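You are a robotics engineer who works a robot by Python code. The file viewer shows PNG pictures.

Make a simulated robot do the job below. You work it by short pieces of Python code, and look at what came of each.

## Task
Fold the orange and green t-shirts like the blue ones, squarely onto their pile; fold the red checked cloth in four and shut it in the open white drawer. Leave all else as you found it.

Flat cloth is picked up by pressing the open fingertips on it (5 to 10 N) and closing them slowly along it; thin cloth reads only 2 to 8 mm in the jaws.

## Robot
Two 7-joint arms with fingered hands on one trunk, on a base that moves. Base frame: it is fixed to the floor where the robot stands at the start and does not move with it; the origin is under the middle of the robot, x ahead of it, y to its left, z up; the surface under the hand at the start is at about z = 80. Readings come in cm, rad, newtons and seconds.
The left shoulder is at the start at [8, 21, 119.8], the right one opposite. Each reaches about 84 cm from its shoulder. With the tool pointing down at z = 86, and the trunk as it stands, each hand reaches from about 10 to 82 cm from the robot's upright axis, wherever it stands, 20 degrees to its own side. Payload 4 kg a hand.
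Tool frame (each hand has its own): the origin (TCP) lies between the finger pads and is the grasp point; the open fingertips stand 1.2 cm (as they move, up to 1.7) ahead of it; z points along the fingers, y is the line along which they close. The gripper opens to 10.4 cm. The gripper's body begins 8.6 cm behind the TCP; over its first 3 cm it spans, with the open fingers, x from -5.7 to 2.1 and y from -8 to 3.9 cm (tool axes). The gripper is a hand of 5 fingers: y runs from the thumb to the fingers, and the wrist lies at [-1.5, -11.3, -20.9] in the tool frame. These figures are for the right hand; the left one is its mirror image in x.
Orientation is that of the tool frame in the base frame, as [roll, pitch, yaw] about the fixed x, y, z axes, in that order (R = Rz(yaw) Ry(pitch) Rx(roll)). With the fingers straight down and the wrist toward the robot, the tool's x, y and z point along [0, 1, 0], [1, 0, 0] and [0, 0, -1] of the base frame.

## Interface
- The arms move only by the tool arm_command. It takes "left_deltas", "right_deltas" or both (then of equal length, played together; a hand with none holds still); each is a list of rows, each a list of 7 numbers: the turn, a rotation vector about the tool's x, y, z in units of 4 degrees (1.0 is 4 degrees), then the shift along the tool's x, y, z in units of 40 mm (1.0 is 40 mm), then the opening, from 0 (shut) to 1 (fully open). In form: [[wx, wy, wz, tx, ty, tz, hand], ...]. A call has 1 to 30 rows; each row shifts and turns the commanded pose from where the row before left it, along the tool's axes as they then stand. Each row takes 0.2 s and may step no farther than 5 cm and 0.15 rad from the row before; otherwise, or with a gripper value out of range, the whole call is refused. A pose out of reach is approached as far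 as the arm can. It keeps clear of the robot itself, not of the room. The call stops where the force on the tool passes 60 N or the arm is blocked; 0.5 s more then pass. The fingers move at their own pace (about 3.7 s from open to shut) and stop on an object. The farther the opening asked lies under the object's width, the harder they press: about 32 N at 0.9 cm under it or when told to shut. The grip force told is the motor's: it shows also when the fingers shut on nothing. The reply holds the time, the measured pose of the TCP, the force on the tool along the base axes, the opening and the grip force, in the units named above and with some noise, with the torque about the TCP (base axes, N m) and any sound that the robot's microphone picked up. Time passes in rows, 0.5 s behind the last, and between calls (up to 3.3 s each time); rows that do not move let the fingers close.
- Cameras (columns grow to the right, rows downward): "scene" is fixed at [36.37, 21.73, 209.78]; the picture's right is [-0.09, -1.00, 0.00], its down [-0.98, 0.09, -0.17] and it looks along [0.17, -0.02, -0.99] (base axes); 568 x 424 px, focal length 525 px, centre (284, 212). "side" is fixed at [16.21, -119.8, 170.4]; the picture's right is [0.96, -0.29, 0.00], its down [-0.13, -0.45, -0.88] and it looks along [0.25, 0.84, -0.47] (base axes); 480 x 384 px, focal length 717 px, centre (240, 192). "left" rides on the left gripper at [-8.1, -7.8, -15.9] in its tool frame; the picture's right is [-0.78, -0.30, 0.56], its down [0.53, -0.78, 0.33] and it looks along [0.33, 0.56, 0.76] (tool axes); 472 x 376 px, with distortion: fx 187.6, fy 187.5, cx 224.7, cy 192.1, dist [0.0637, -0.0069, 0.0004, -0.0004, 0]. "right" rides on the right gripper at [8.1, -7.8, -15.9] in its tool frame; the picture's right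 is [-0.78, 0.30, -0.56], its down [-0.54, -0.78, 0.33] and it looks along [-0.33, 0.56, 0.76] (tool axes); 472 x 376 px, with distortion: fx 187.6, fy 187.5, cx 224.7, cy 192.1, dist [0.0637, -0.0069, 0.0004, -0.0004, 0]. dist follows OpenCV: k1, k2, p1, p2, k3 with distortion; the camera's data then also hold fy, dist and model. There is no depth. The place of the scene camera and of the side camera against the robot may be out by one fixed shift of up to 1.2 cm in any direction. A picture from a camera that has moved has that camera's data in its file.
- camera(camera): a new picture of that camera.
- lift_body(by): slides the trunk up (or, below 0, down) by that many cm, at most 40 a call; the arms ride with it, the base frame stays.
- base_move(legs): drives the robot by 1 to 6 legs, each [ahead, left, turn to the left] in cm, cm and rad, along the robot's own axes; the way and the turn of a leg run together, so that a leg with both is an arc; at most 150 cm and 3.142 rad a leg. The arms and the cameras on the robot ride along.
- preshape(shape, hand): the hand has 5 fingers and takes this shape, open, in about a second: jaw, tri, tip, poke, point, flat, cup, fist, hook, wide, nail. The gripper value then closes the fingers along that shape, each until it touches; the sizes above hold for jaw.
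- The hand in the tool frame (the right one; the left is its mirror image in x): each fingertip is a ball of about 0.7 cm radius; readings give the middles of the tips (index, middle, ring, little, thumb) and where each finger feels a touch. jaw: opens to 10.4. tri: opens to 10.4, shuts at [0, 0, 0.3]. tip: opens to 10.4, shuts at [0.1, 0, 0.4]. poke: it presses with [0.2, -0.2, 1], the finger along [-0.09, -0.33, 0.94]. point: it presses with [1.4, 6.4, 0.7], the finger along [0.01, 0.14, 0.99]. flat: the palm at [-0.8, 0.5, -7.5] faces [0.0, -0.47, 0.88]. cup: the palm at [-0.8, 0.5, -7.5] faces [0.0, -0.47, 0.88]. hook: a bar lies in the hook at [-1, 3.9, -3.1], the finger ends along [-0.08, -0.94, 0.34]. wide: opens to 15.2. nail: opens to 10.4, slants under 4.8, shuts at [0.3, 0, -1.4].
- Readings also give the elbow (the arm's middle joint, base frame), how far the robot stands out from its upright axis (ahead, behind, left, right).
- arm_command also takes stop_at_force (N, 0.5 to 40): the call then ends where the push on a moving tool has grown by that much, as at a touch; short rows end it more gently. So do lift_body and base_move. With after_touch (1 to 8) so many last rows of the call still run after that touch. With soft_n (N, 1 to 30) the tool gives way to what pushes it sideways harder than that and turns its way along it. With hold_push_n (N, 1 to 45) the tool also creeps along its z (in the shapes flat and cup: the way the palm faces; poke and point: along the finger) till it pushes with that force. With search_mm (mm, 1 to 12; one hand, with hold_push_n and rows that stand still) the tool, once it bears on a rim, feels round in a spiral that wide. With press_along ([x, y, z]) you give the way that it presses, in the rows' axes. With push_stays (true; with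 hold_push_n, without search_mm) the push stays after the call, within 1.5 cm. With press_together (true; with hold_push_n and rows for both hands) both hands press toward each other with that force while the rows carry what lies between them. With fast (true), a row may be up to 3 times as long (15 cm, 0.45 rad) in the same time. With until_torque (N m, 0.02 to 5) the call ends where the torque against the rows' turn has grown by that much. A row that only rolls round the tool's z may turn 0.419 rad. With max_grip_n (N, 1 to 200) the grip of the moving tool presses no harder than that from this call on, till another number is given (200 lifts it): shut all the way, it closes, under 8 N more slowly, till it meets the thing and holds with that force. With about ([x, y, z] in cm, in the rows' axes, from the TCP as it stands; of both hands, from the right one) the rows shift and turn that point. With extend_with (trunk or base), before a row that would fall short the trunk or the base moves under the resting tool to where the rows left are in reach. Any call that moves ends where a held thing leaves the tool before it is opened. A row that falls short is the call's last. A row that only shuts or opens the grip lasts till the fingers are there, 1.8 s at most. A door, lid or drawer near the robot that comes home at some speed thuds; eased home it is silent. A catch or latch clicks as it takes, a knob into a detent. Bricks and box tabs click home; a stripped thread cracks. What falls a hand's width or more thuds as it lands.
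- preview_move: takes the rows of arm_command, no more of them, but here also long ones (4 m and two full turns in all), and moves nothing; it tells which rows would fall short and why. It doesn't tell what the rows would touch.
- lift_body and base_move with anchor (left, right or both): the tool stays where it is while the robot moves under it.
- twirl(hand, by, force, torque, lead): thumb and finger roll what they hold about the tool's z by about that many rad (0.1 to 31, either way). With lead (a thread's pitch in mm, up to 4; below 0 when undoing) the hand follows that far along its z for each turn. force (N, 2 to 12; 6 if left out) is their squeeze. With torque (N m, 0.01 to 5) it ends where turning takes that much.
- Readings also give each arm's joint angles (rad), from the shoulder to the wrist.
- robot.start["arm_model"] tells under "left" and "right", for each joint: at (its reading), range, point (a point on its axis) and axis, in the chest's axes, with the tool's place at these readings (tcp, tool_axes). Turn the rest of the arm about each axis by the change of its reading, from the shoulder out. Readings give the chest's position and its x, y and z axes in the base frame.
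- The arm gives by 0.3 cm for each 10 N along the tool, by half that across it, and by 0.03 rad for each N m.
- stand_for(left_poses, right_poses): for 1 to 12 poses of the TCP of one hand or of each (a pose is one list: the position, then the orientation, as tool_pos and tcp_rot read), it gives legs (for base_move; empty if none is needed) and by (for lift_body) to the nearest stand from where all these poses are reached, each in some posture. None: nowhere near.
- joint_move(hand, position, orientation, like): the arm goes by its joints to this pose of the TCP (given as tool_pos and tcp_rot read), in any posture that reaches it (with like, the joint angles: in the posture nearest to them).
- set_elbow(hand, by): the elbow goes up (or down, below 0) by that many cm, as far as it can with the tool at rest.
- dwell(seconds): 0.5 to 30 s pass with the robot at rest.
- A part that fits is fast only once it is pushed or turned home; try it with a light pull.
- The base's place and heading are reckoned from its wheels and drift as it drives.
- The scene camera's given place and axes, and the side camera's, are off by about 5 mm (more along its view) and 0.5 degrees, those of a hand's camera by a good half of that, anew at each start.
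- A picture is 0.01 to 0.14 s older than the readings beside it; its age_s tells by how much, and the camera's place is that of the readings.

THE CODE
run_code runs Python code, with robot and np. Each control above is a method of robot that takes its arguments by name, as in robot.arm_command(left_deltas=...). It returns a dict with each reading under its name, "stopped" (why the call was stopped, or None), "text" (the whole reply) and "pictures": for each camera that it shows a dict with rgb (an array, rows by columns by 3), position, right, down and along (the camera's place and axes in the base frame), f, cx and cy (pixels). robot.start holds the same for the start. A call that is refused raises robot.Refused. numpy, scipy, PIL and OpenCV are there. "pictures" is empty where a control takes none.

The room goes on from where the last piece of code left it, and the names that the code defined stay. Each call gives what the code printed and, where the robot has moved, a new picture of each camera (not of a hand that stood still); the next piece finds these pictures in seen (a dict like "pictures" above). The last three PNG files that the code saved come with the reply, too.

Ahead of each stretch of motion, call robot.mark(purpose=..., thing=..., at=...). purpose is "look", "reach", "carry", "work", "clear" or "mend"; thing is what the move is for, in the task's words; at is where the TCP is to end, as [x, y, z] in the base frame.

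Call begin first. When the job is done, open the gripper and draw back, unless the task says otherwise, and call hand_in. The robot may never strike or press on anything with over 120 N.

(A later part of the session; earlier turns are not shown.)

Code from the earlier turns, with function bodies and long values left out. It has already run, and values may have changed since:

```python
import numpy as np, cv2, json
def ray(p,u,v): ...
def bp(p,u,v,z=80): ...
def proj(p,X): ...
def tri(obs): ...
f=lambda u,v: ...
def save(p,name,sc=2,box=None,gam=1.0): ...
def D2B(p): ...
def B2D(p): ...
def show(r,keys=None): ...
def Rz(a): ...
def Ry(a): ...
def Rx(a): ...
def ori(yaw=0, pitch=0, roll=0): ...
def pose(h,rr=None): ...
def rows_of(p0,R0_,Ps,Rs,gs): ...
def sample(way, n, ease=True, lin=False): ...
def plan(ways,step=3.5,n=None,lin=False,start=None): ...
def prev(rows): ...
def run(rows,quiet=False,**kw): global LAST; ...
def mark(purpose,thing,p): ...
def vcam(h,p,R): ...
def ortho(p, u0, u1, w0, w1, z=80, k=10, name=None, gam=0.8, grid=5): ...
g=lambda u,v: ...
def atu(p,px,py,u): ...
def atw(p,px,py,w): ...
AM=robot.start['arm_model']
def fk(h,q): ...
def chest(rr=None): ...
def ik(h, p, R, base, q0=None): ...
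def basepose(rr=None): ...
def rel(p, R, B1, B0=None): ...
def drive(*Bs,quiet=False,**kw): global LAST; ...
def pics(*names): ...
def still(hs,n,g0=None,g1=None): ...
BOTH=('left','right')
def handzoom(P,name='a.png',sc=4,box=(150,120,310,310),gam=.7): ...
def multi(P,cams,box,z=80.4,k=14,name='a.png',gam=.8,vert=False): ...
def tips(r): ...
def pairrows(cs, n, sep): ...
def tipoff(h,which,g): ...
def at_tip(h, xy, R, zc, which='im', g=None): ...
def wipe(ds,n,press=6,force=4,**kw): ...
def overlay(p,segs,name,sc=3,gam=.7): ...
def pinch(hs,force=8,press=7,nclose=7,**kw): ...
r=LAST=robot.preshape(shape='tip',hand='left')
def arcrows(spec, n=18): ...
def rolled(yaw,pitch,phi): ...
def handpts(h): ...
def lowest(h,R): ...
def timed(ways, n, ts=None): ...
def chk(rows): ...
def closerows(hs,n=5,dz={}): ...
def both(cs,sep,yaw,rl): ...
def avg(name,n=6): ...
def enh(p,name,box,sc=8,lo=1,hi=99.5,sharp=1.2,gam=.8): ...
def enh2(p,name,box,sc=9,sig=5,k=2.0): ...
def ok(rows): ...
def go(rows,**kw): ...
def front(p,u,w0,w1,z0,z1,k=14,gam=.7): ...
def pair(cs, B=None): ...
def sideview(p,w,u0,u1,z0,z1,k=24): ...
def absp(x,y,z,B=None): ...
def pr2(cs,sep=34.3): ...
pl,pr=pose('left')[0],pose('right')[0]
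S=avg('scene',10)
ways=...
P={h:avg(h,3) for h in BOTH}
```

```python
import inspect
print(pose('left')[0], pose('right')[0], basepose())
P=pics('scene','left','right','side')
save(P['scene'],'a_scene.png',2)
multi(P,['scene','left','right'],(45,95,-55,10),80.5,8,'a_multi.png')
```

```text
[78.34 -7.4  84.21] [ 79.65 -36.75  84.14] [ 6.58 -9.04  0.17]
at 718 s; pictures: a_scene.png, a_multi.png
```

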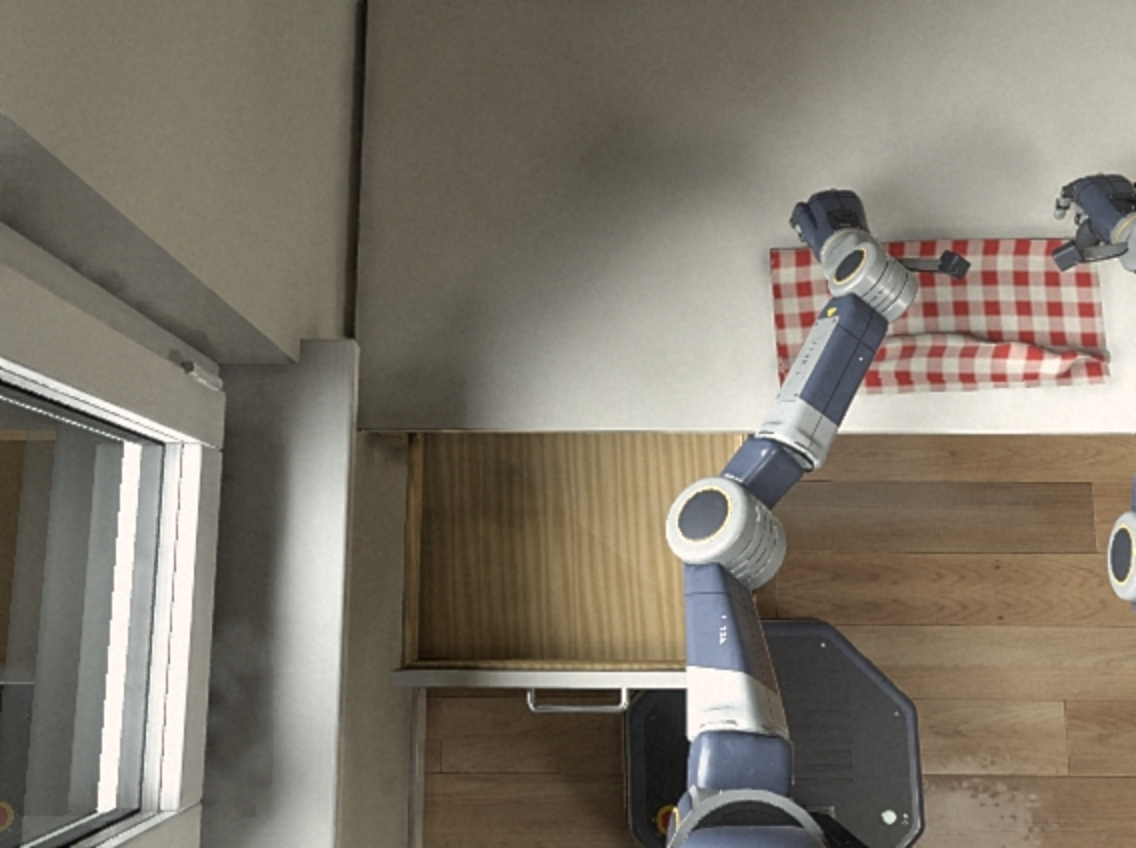

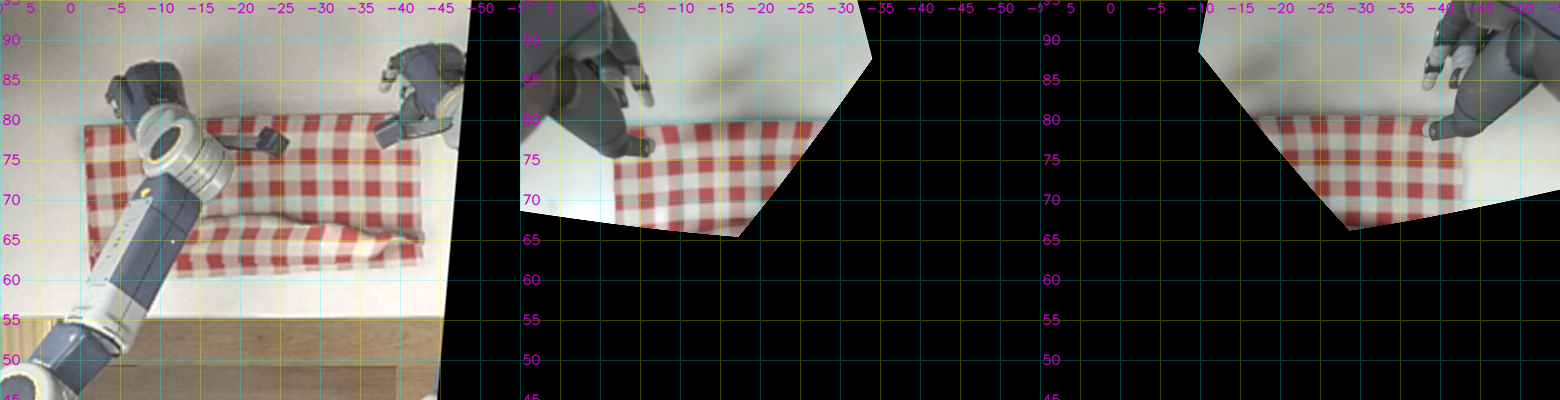

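```python
mark('reach','red checked cloth',(78.0,-7.3,81.2))
go(timed({'left':[((78.0,-7.3,81.9),ori(2,0))],'right':[((79.1,-36.7,81.9),ori(2,0))]},3),quiet=True)
r=pinch(BOTH,force=7,press=5,nclose=7)
P=pics('scene','left','right')
handzoom(P,'a_hz.png')
```

```text
stopped None t 723.8 base [5.68, -9.64, -0.093] chest [5.64, -9.86, 119.81] out [77.0, 27.0, 28.0, 34.0]
left D [78.02 -7.42 81.09] rot [3.136, 0.009, 1.504] F [-0.9, -0.2, 6.7] w 0.8 gf 10.3 elb [ 40.62   9.03 105.4 ] q [-0.162, 1.115, -0.866, 0.424, 0.37, -0.859, 0.693]
right D [ 79.12 -36.6   81.09] rot [3.136, -0.002, 1.506] F [-2.0, 1.8, 7.6] w 1.13 gf 9.0 elb [ 37.73 -35.04 101.4 ] q [0.195, 0.977, -0.133, 0.553, 0.232, -0.883, -0.201]
['left_fingertips: [[-0.1, 0.71, 0.27], [0.77, -0.27, -5.96], [2.65, -0.43, -6.53], [3.64, -0.59, -7.02], [0.02, -0.8, 0.23]]', 'right_fingertips: [[0.22, 0.67, 0.21], [-0.93, -0.22, -5.77], [-2.45, -0.54, -6.49], [-3.72, -0.53, -7.01], [-0.06, -0.81, 0.13]]']
at 724 s; pictures: scene, right, left, side, a_hz.png
```

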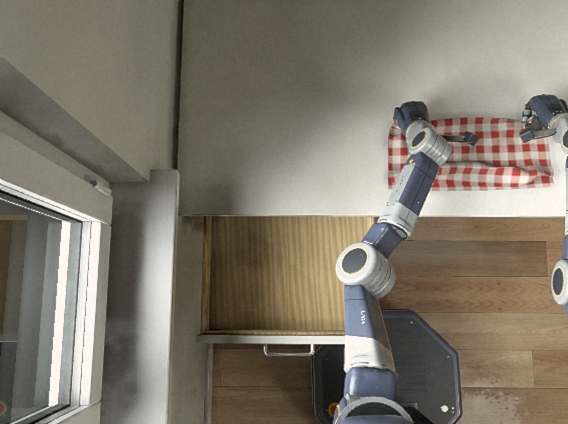

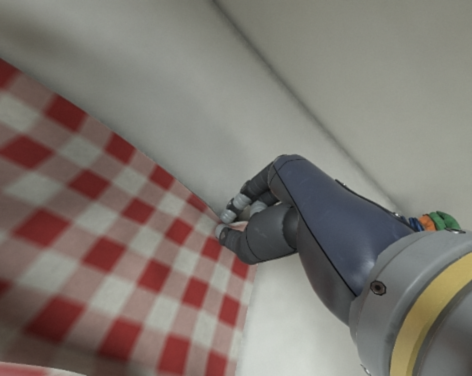

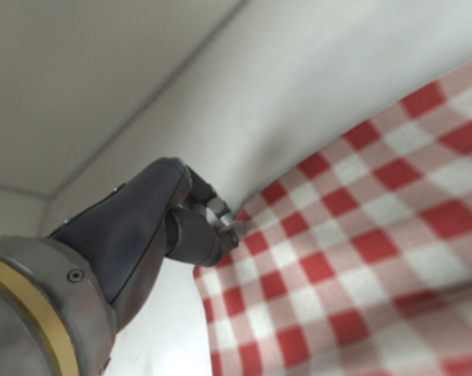

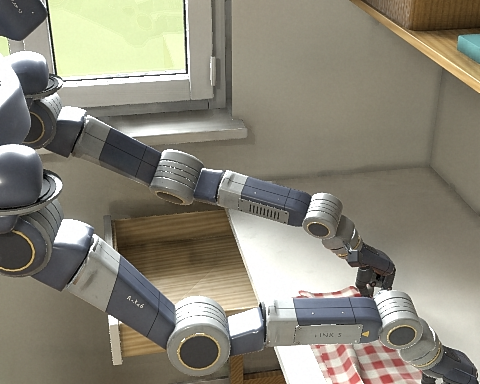

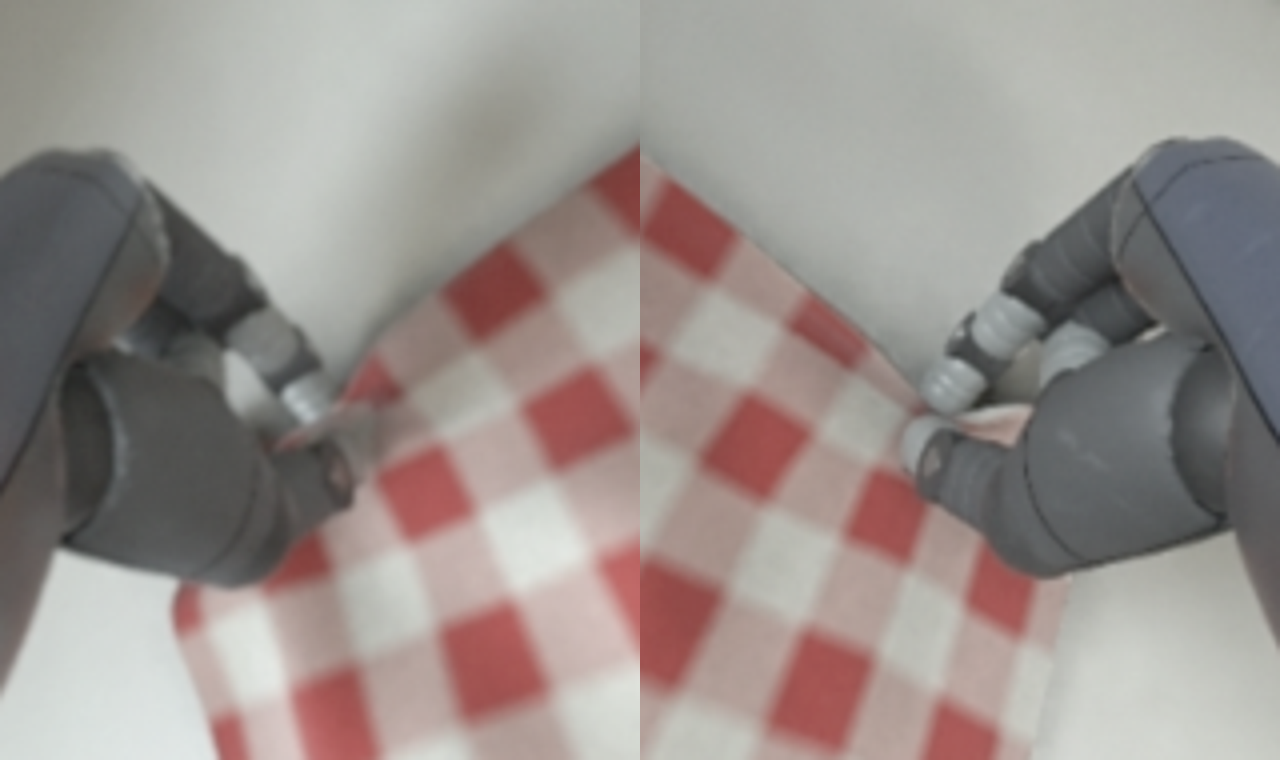

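```python
print(np.array(AM['left']['range']),np.array(AM['right']['range']))
def best(h,p,R,base,n=12,seed=0):
    rs=np.random.RandomState(seed);rg=np.array(AM[h]['range']);res=[]
    q00=np.array(LAST[h+'_joint angles'])
    for i in range(n):
        q0=q00 if i==0 else np.clip(q00+rs.randn(7)*.7,rg[:,0]+.1,rg[:,1]-.1)
        q,e,pts=ik(h,p,R,base,q0)
        if e<.3: res.append((q,pts,np.minimum(q-rg[:,0],rg[:,1]-q).min()))
    return res
for base in[(-2,-2,0,112),(0,-10,0,112),(0,5,0,112),(2,-12,20,112)]:
    print('BASE',base)
    for h,p,R in[('left',(32,27,71),ori(-90,0)),('left',(47,27,71),ori(-90,0)),('right',(47,27,71),ori(90,0)),('right',(32,27,71),ori(90,0))]:
        res=best(h,p,R,base,8)
        if not res: print(' ',h,p,'none');continue
        res.sort(key=lambda x:-x[2]);q,pts,m=res[0]
        print(' ',h,p,'n',len(res),'margin %.2f'%m,'q',q.round(2),'elb',pts[3].round(0),'wr',pts[5].round(0))
```

```text
[[-1.87  1.87]
 [-1.15  2.16]
 [-2.57  2.57]
 [ 0.03  2.57]
 [-2.86  2.86]
 [-2.01  2.01]
 [-3.    3.  ]] [[-1.87  1.87]
 [-1.15  2.16]
 [-2.57  2.57]
 [ 0.03  2.57]
 [-2.86  2.86]
 [-2.01  2.01]
 [-3.    3.  ]]
BASE (-2, -2, 0, 112)
  left (32, 27, 71) n 7 margin 0.32 q [ 1.55  1.01 -1.8   1.58  1.66 -1.33 -1.56] elb [ 4. 45. 97.] wr [34. 38. 92.]
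  left (47, 27, 71) n 7 margin 0.43 q [ 0.89  0.87 -1.07  0.98  1.38 -1.57 -1.66] elb [18. 37. 92.] wr [49. 38. 92.]
  right (47, 27, 71) none
  right (32, 27, 71) n 8 margin 0.90 q [-0.58  0.81 -0.82  0.94  0.82 -0.96 -0.44] elb [ 24. -13.  90.] wr [33. 16. 92.]
BASE (0, -10, 0, 112)
  left (32, 27, 71) n 7 margin 0.22 q [ 1.65  0.77 -1.42  1.43  1.39 -1.74 -1.79] elb [ 4. 31. 90.] wr [34. 38. 92.]
  left (47, 27, 71) n 7 margin 0.34 q [ 0.98  0.92 -1.02  0.85  1.37 -1.67 -1.85] elb [19. 31. 93.] wr [49. 38. 92.]
  right (47, 27, 71) none
  right (32, 27, 71) n 8 margin 0.48 q [-0.91  0.99 -0.62  0.51  0.81 -0.84 -0.5 ] elb [ 24. -13.  94.] wr [33. 16. 92.]
BASE (0, 5, 0, 112)
  left (32, 27, 71) n 7 margin 0.40 q [ 1.47  1.13 -2.03  1.77  1.69 -1.03 -1.37] elb [  9.  53. 100.] wr [34. 38. 92.]
  left (47, 27, 71) n 7 margin 0.54 q [ 0.93  0.82 -1.24  1.21  1.4  -1.47 -1.46] elb [19. 44. 91.] wr [49. 38. 92.]
  right (47, 27, 71) n 8 margin 0.63 q [-0.46  0.91 -0.61  0.67  0.97 -1.05 -0.9 ] elb [29. -7. 92.] wr [48. 16. 92.]
  right (32, 27, 71) n 8 margin 0.95 q [-0.3   0.64 -0.99  1.29  0.76 -1.06 -0.39] elb [ 25. -13.  87.] wr [33. 16. 92.]
BASE (2, -12, 20, 112)
  left (32, 27, 71) n 7 margin 0.35 q [ 1.06  0.87 -1.36  1.23  1.48 -1.66 -1.79] elb [ 4. 33. 92.] wr [34. 38. 92.]
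  left (47, 27, 71) n 7 margin 0.38 q [ 0.37  1.07 -0.88  0.43  1.36 -1.63 -2.  ] elb [20. 28. 97.] wr [49. 38. 92.]
  right (47, 27, 71) n 8 margin 0.29 q [-0.53  1.07 -0.44  0.32  0.83 -0.85 -0.76] elb [ 33. -10.  96.] wr [48. 16. 92.]
  right (32, 27, 71) n 8 margin 0.89 q [-0.5   0.82 -0.81  0.92  0.64 -0.92 -0.13] elb [ 31. -14.  91.] wr [34. 16. 92.]
at 724 s; pictures: none, as the robot has not moved
```

```python
mark('mend','red checked cloth',(51.5,-7.8,99))
ways=both([(77,-22,86,2),(71,-22,96,4),(62,-22,103,6),(54,-22,102,8),(51,-22,98,8)],28.4,0,0)
r=go(timed(ways,20,ts=[.17,.42,.68,.87,1]))
P=pics('scene','side','left','right')
save(P['side'],'a_side.png',2)
```

```text
stopped None t 729.1 base [5.68, -9.63, -0.093] chest [5.74, -9.89, 119.74] out [48.0, 27.0, 34.0, 33.0]
left D [51.09 -7.71 97.57] rot [3.011, 0.0, 1.475] F [-0.4, -0.4, -0.2] w 0.67 gf 9.8 elb [34.69 17.41 98.4 ] q [0.183, 0.808, -1.105, 2.005, 0.098, -1.904, 1.012]
right D [ 51.01 -36.36  97.56] rot [3.009, 0.004, 1.478] F [-2.5, 1.1, -0.6] w 1.07 gf 10.7 elb [ 22.22 -33.53  90.9 ] q [0.386, 0.353, -0.063, 2.197, 0.246, -1.785, -0.171]
at 730 s; pictures: scene, right, left, side, a_side.png
```

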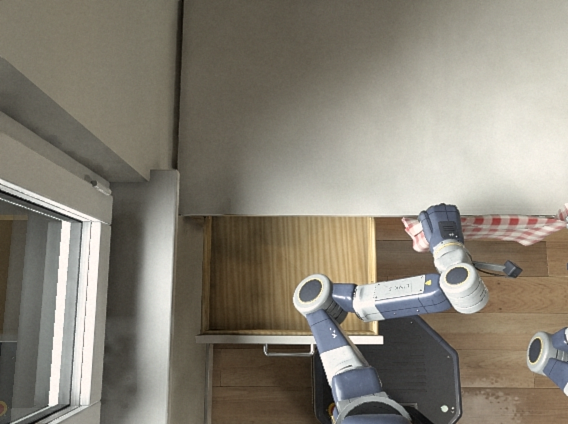

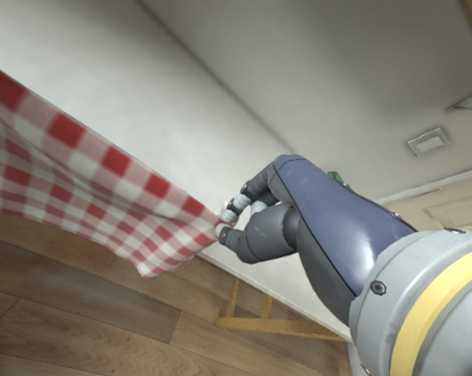

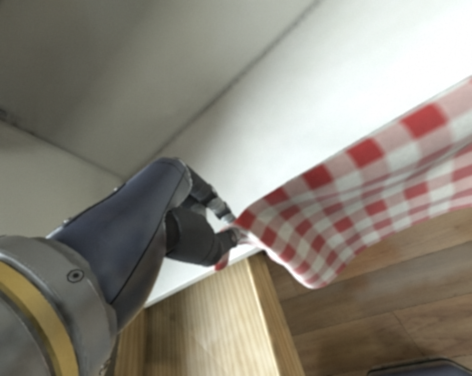

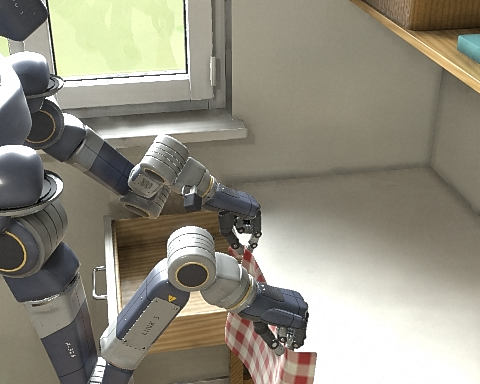

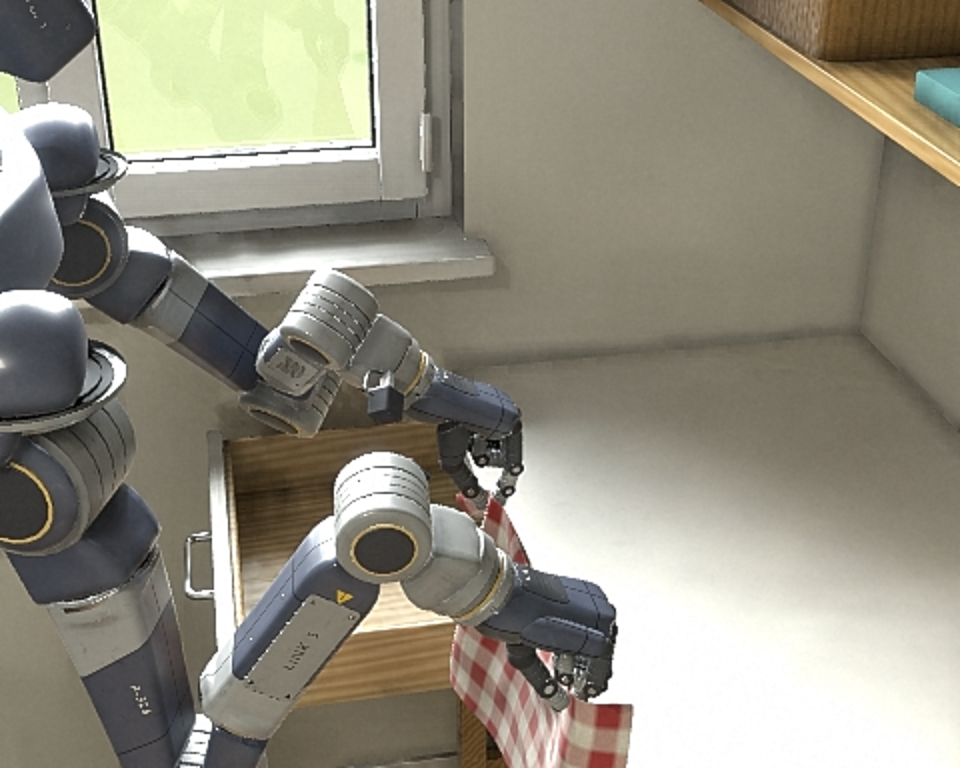

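```python
P={n:avg(n,4) for n in('scene','left','right')}
save(P['left'],'a_l.png',4,(180,80,472,320))
save(P['right'],'a_r.png',4,(0,60,260,310))
save(P['scene'],'a_s.png',6,(380,180,568,290))
```

```text
at 732 s; pictures: a_l.png, a_r.png, a_s.png
```

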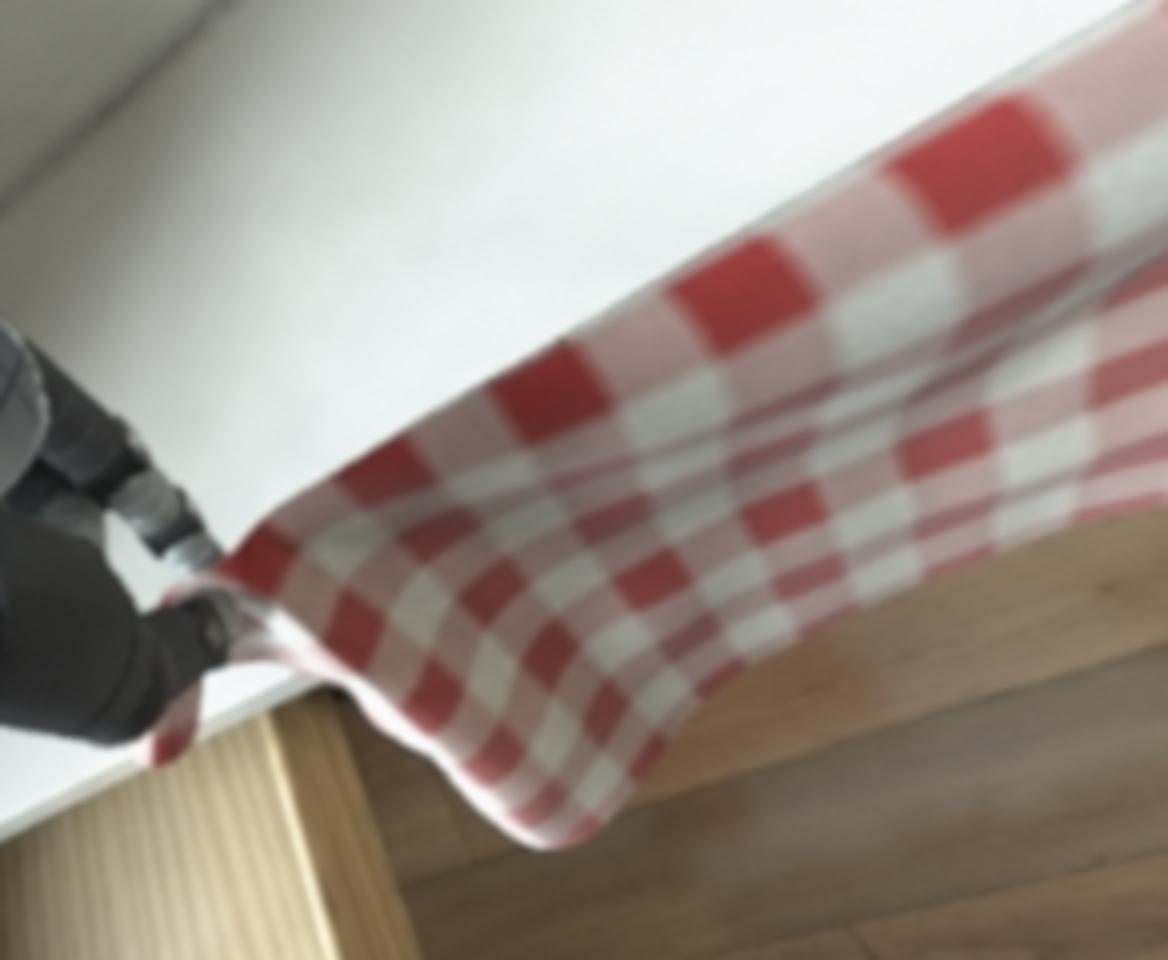

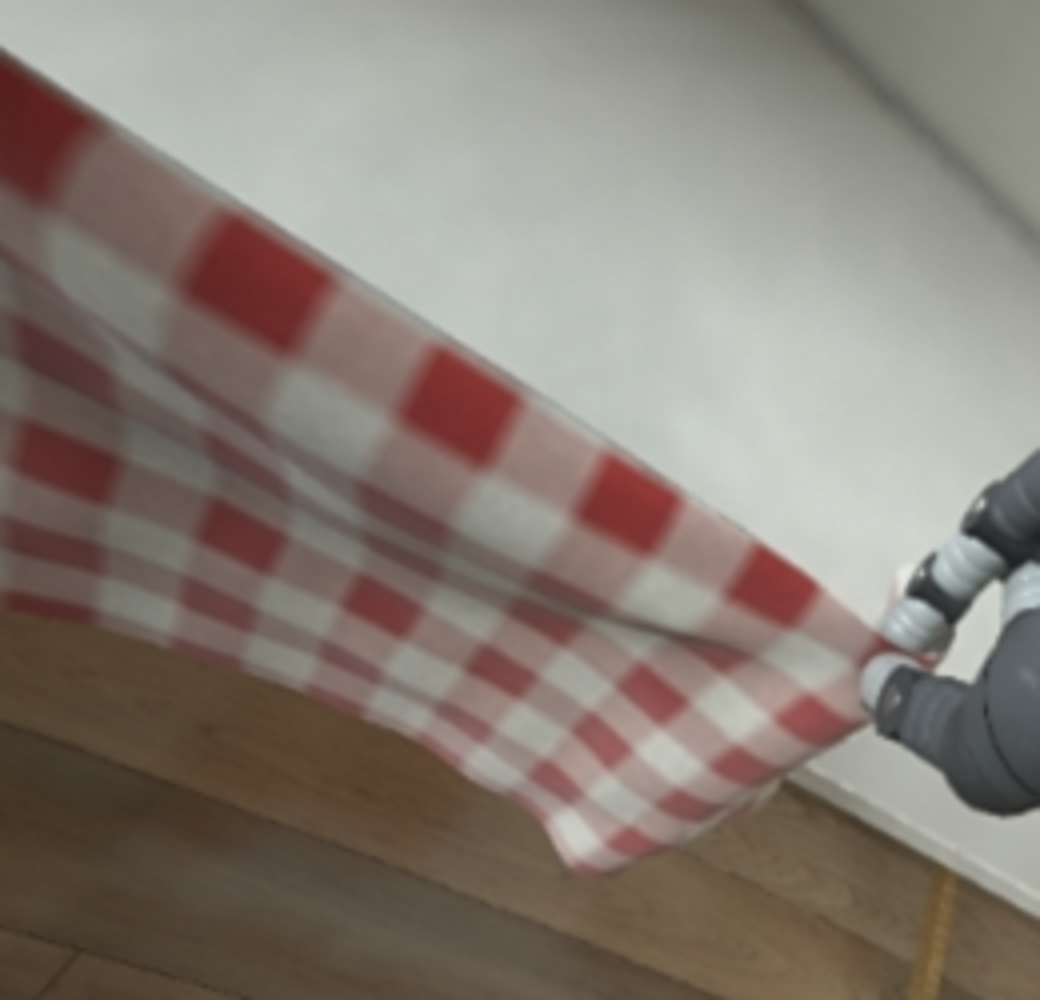

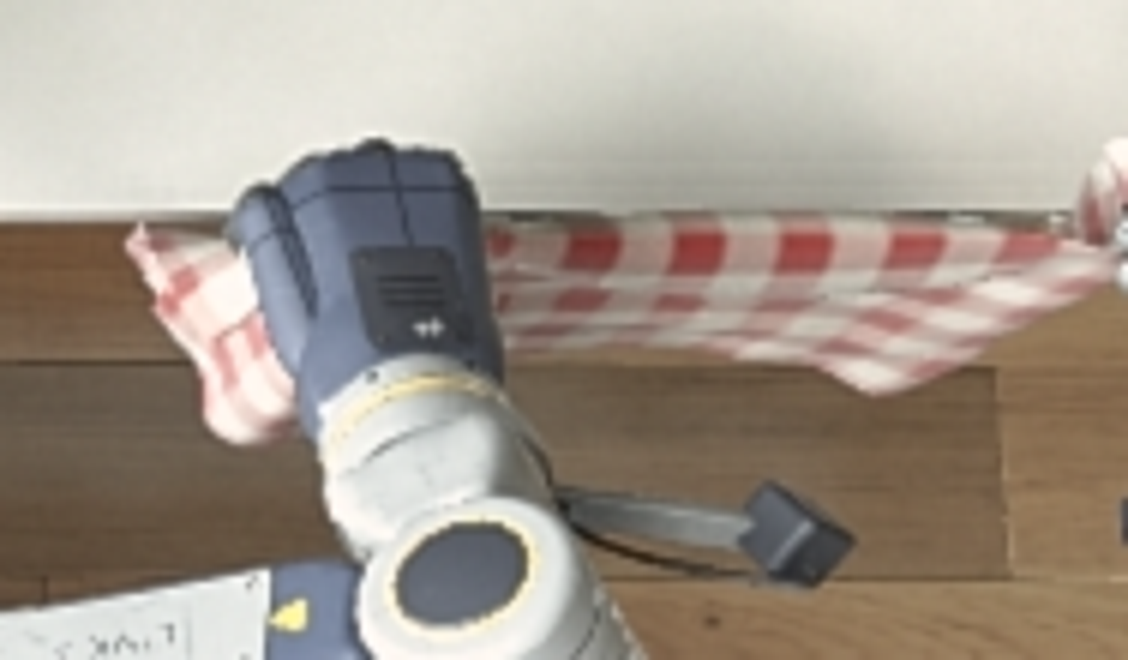

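```python
P['side']=avg('side',4)
save(P['side'],'a_sd.png',7,(210,230,340,384))
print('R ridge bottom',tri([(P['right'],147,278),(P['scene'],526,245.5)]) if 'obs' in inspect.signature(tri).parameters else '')
```

```text
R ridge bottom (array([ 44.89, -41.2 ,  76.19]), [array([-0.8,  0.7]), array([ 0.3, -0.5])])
at 732 s; pictures: a_sd.png
```

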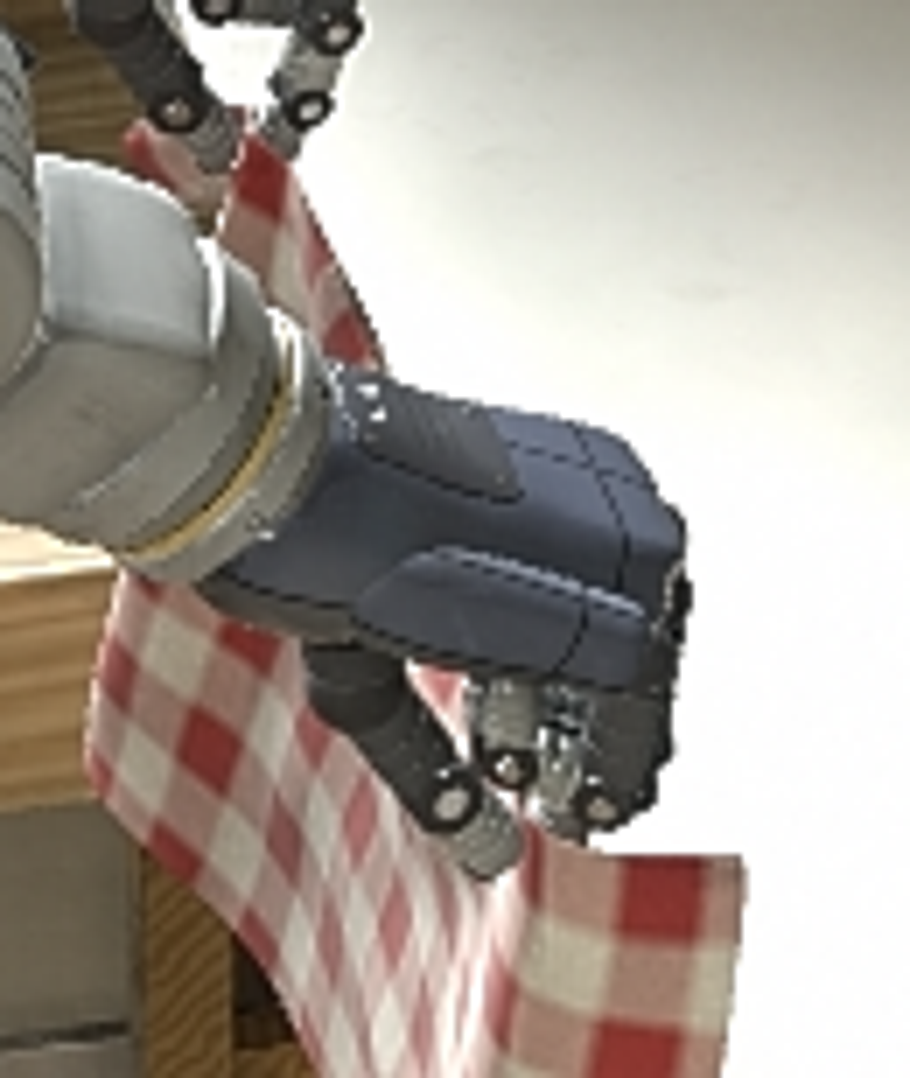

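```python
mark('work','red checked cloth',(61,-7.8,85.5))
ways={'left':[((51.3,-7.8,95.5),ori(10,8)),((54,-7.8,90.5),ori(14,8)),((60,-7.8,86),ori(10,8))],
      'right':[((51.3,-36.2,95.5),ori(-26,8)),((54,-36.2,90.5),ori(-34,8)),((60,-36.2,86),ori(-22,8))]}
r=go(timed(ways,14,ts=[.35,.68,1]))
P=pics('scene','side','left','right')
save(P['scene'],'a_s.png',6,(370,160,568,280))
save(P['side'],'a_sd.png',6,(210,230,400,384))
```

```text
stopped None t 735.2 base [5.68, -9.63, -0.093] chest [5.76, -9.89, 119.77] out [57.0, 27.0, 33.0, 33.0]
left D [60.01 -7.76 85.97] rot [3.004, -0.007, 1.65] F [-0.7, -0.8, -1.0] w 0.66 gf 9.4 elb [33.11 17.15 96.9 ] q [0.183, 0.728, -1.189, 1.545, -0.052, -1.522, 1.18]
right D [ 59.99 -36.19  86.02] rot [3.0, 0.0, 1.087] F [-0.3, 1.1, 0.0] w 1.07 gf 9.8 elb [ 19.93 -31.74  90.3 ] q [0.215, 0.257, -0.176, 1.773, -0.22, -1.281, 0.344]
at 736 s; pictures: scene, right, left, side, a_s.png, a_sd.png
```

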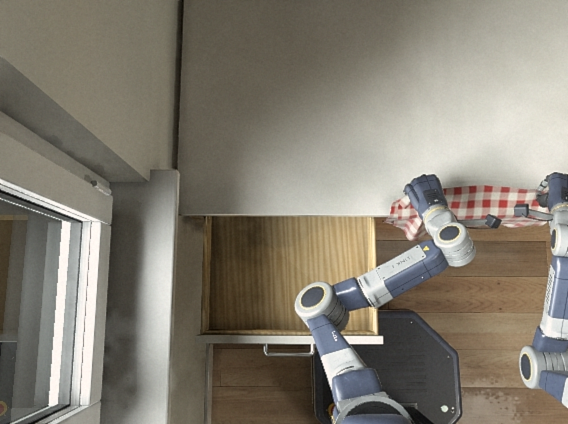

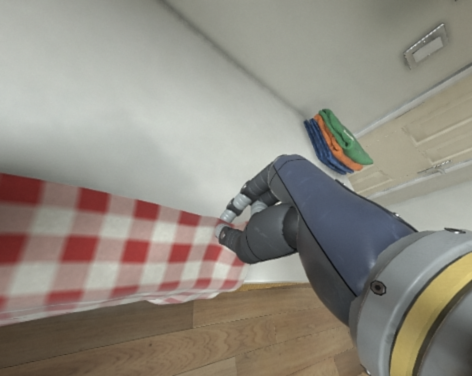

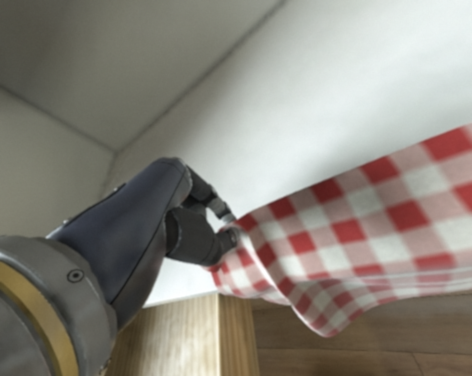

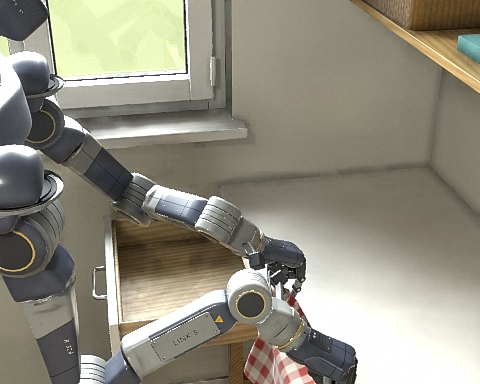

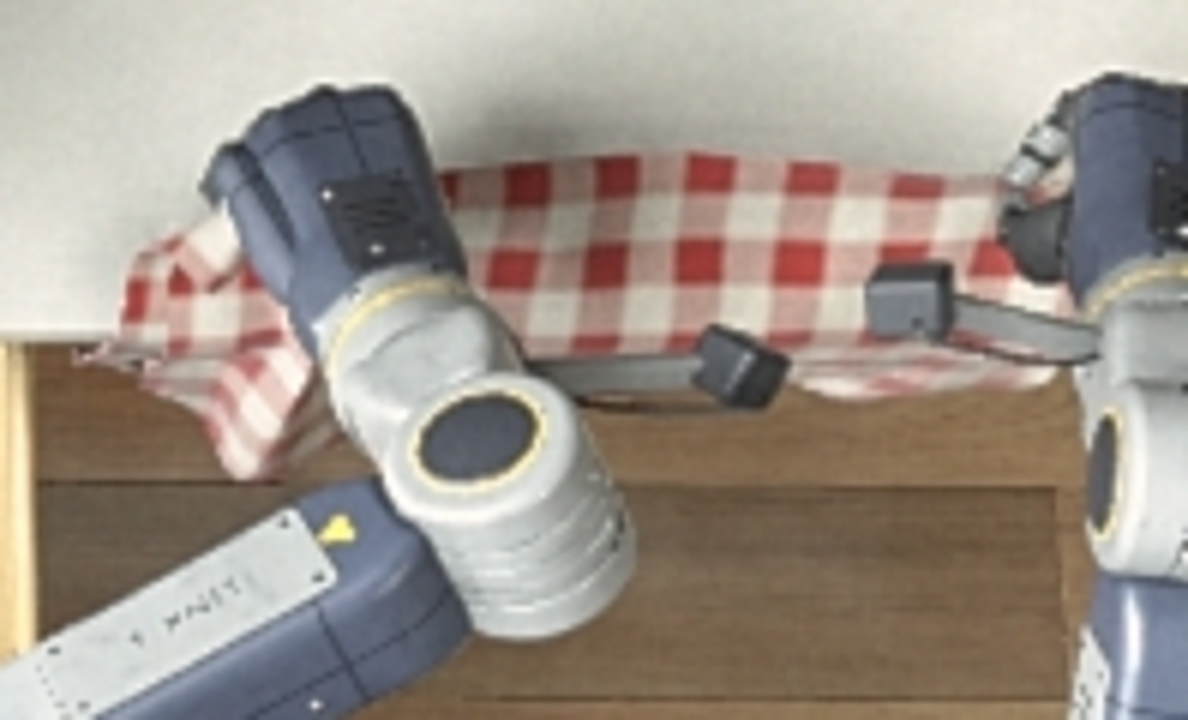

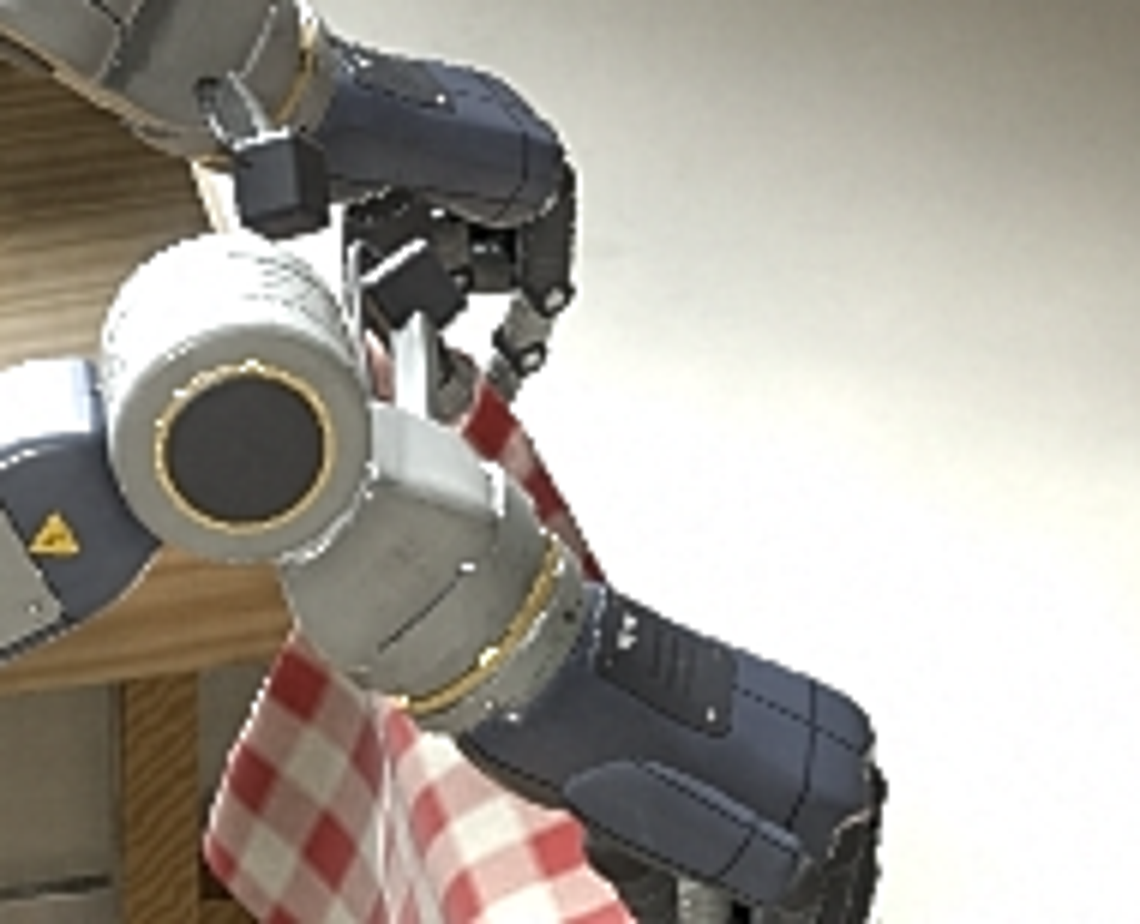

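```python
mark('work','red checked cloth',(79,-7.5,82.2))
ways={'left':[((66,-7.7,83.3),ori(5,6)),((72,-7.6,82.5),ori(0,4)),((79,-7.5,82.2),ori(-2,2))],
      'right':[((66,-36.3,83.3),ori(-12,6)),((72,-36.4,82.5),ori(-5,4)),((79,-36.5,82.2),ori(0,2))]}
r=go(timed(ways,16,ts=[.35,.66,1]))
P=pics('scene','side','left','right')
save(P['scene'],'a_s.png',6,(370,100,568,230))
multi(P,['scene','left','right'],(50,90,-50,5),80.5,10,'a_multi.png')
```

```text
stopped None t 739.5 base [5.68, -9.64, -0.093] chest [5.92, -9.94, 119.73] out [77.0, 27.0, 28.0, 34.0]
left D [79.02 -7.54 82.29] rot [3.107, 0.0, 1.445] F [-1.0, 0.7, -1.2] w 0.65 gf 9.8 elb [ 41.21  10.1  106.3 ] q [-0.126, 1.145, -0.99, 0.454, 0.478, -0.831, 0.654]
right D [ 79.03 -36.38  82.14] rot [3.107, -0.002, 1.485] F [-0.7, 1.1, -1.0] w 1.07 gf 10.1 elb [ 36.77 -35.44 100.3 ] q [0.216, 0.932, -0.195, 0.672, 0.239, -0.913, -0.131]
at 740 s; pictures: scene, right, left, side, a_s.png, a_multi.png
```

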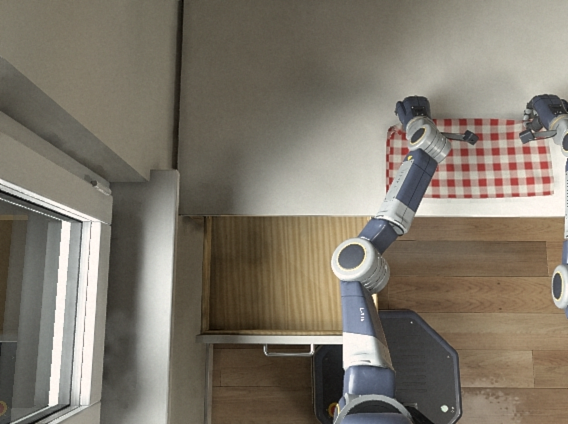

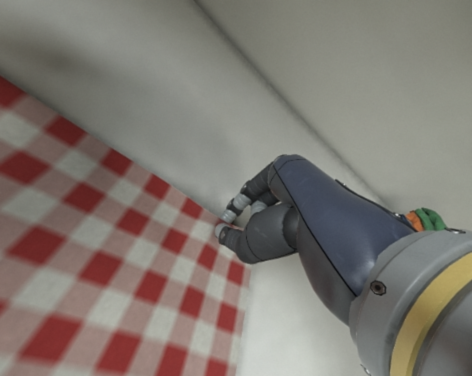

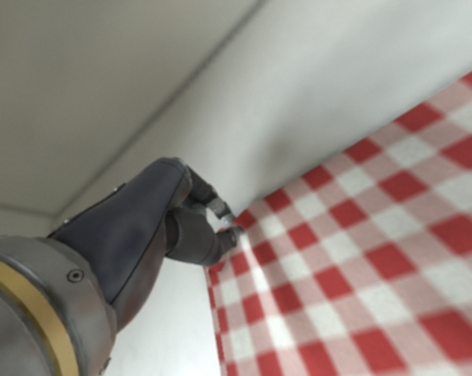

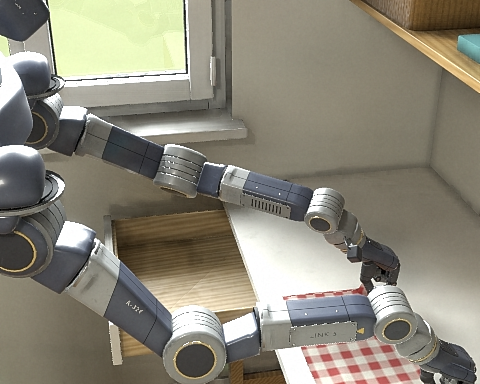

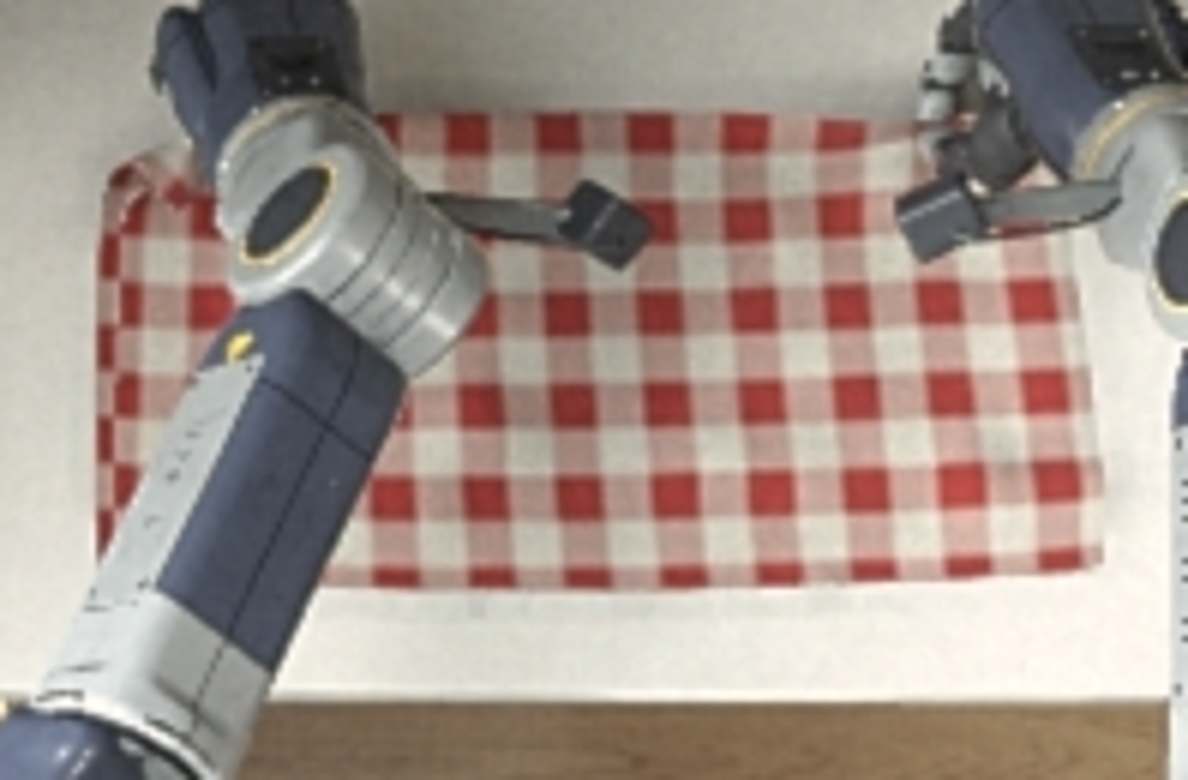

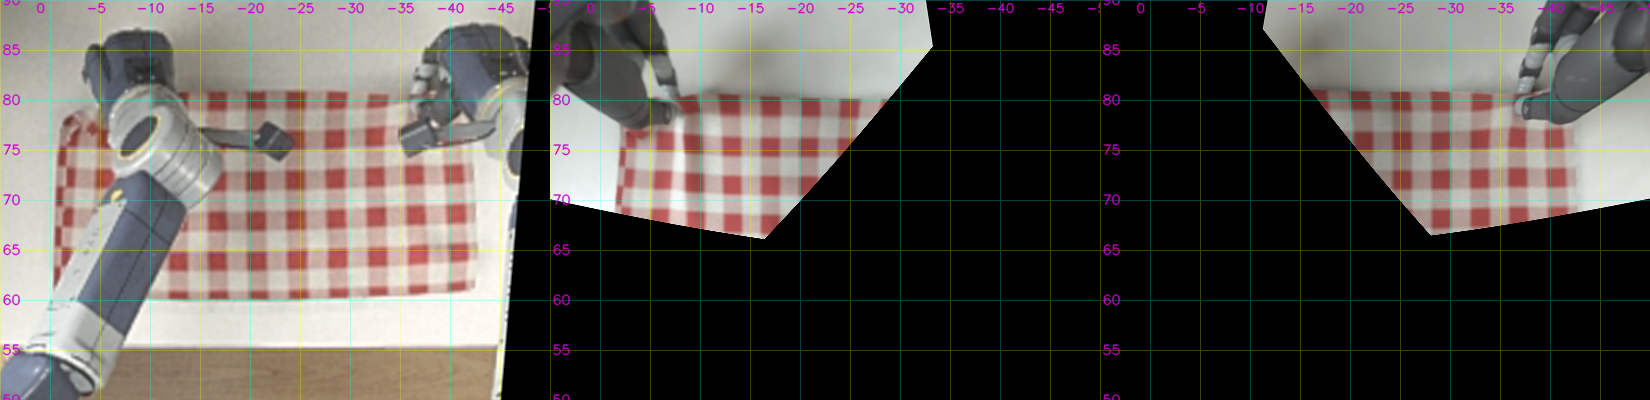

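```python
mark('clear','red checked cloth',(68,-7,90))
ways={'left':[((80.3,-7.3,82.2),ori(-2,2),.25),((81,-7.2,83.2),ori(-2,4),.36),((79,-7.2,87),ori(-8,6),.36),((66,-8,91),ori(-55,4),.36)],
      'right':[((80.3,-36.7,82.2),ori(0,2),.25),((81,-36.8,83.2),ori(0,4),.36),((79,-36.8,87),ori(6,6),.36),((56,-38,91),ori(55,4),.36)]}
r=go(timed(ways,20,ts=[.25,.4,.55,1]))
P={n:avg(n,3) for n in('scene','side','left','right')}
save(P['scene'],'a_s.png',6,(370,100,568,230))
multi(P,['scene','left','right'],(50,90,-50,5),80.5,10,'a_multi.png')
```

```text
stopped None t 744.6 base [5.68, -9.63, -0.093] chest [5.82, -9.91, 119.81] out [66.0, 27.0, 38.0, 46.0]
left D [66.   -7.86 90.94] rot [3.066, -0.007, 0.512] F [-0.8, 0.3, -0.3] w 3.64 gf 0.1 elb [ 37.    21.65 102.7 ] q [0.34, 0.998, -1.016, 1.23, 1.065, -1.126, -0.365]
right D [ 55.99 -37.94  91.07] rot [3.068, 0.002, 2.431] F [1.0, 1.0, -0.4] w 3.47 gf 0.1 elb [ 26.99 -39.29  94.  ] q [0.607, 0.604, -0.155, 1.52, 0.841, -1.855, -1.07]
at 745 s; pictures: scene, right, left, side, a_s.png, a_multi.png
```

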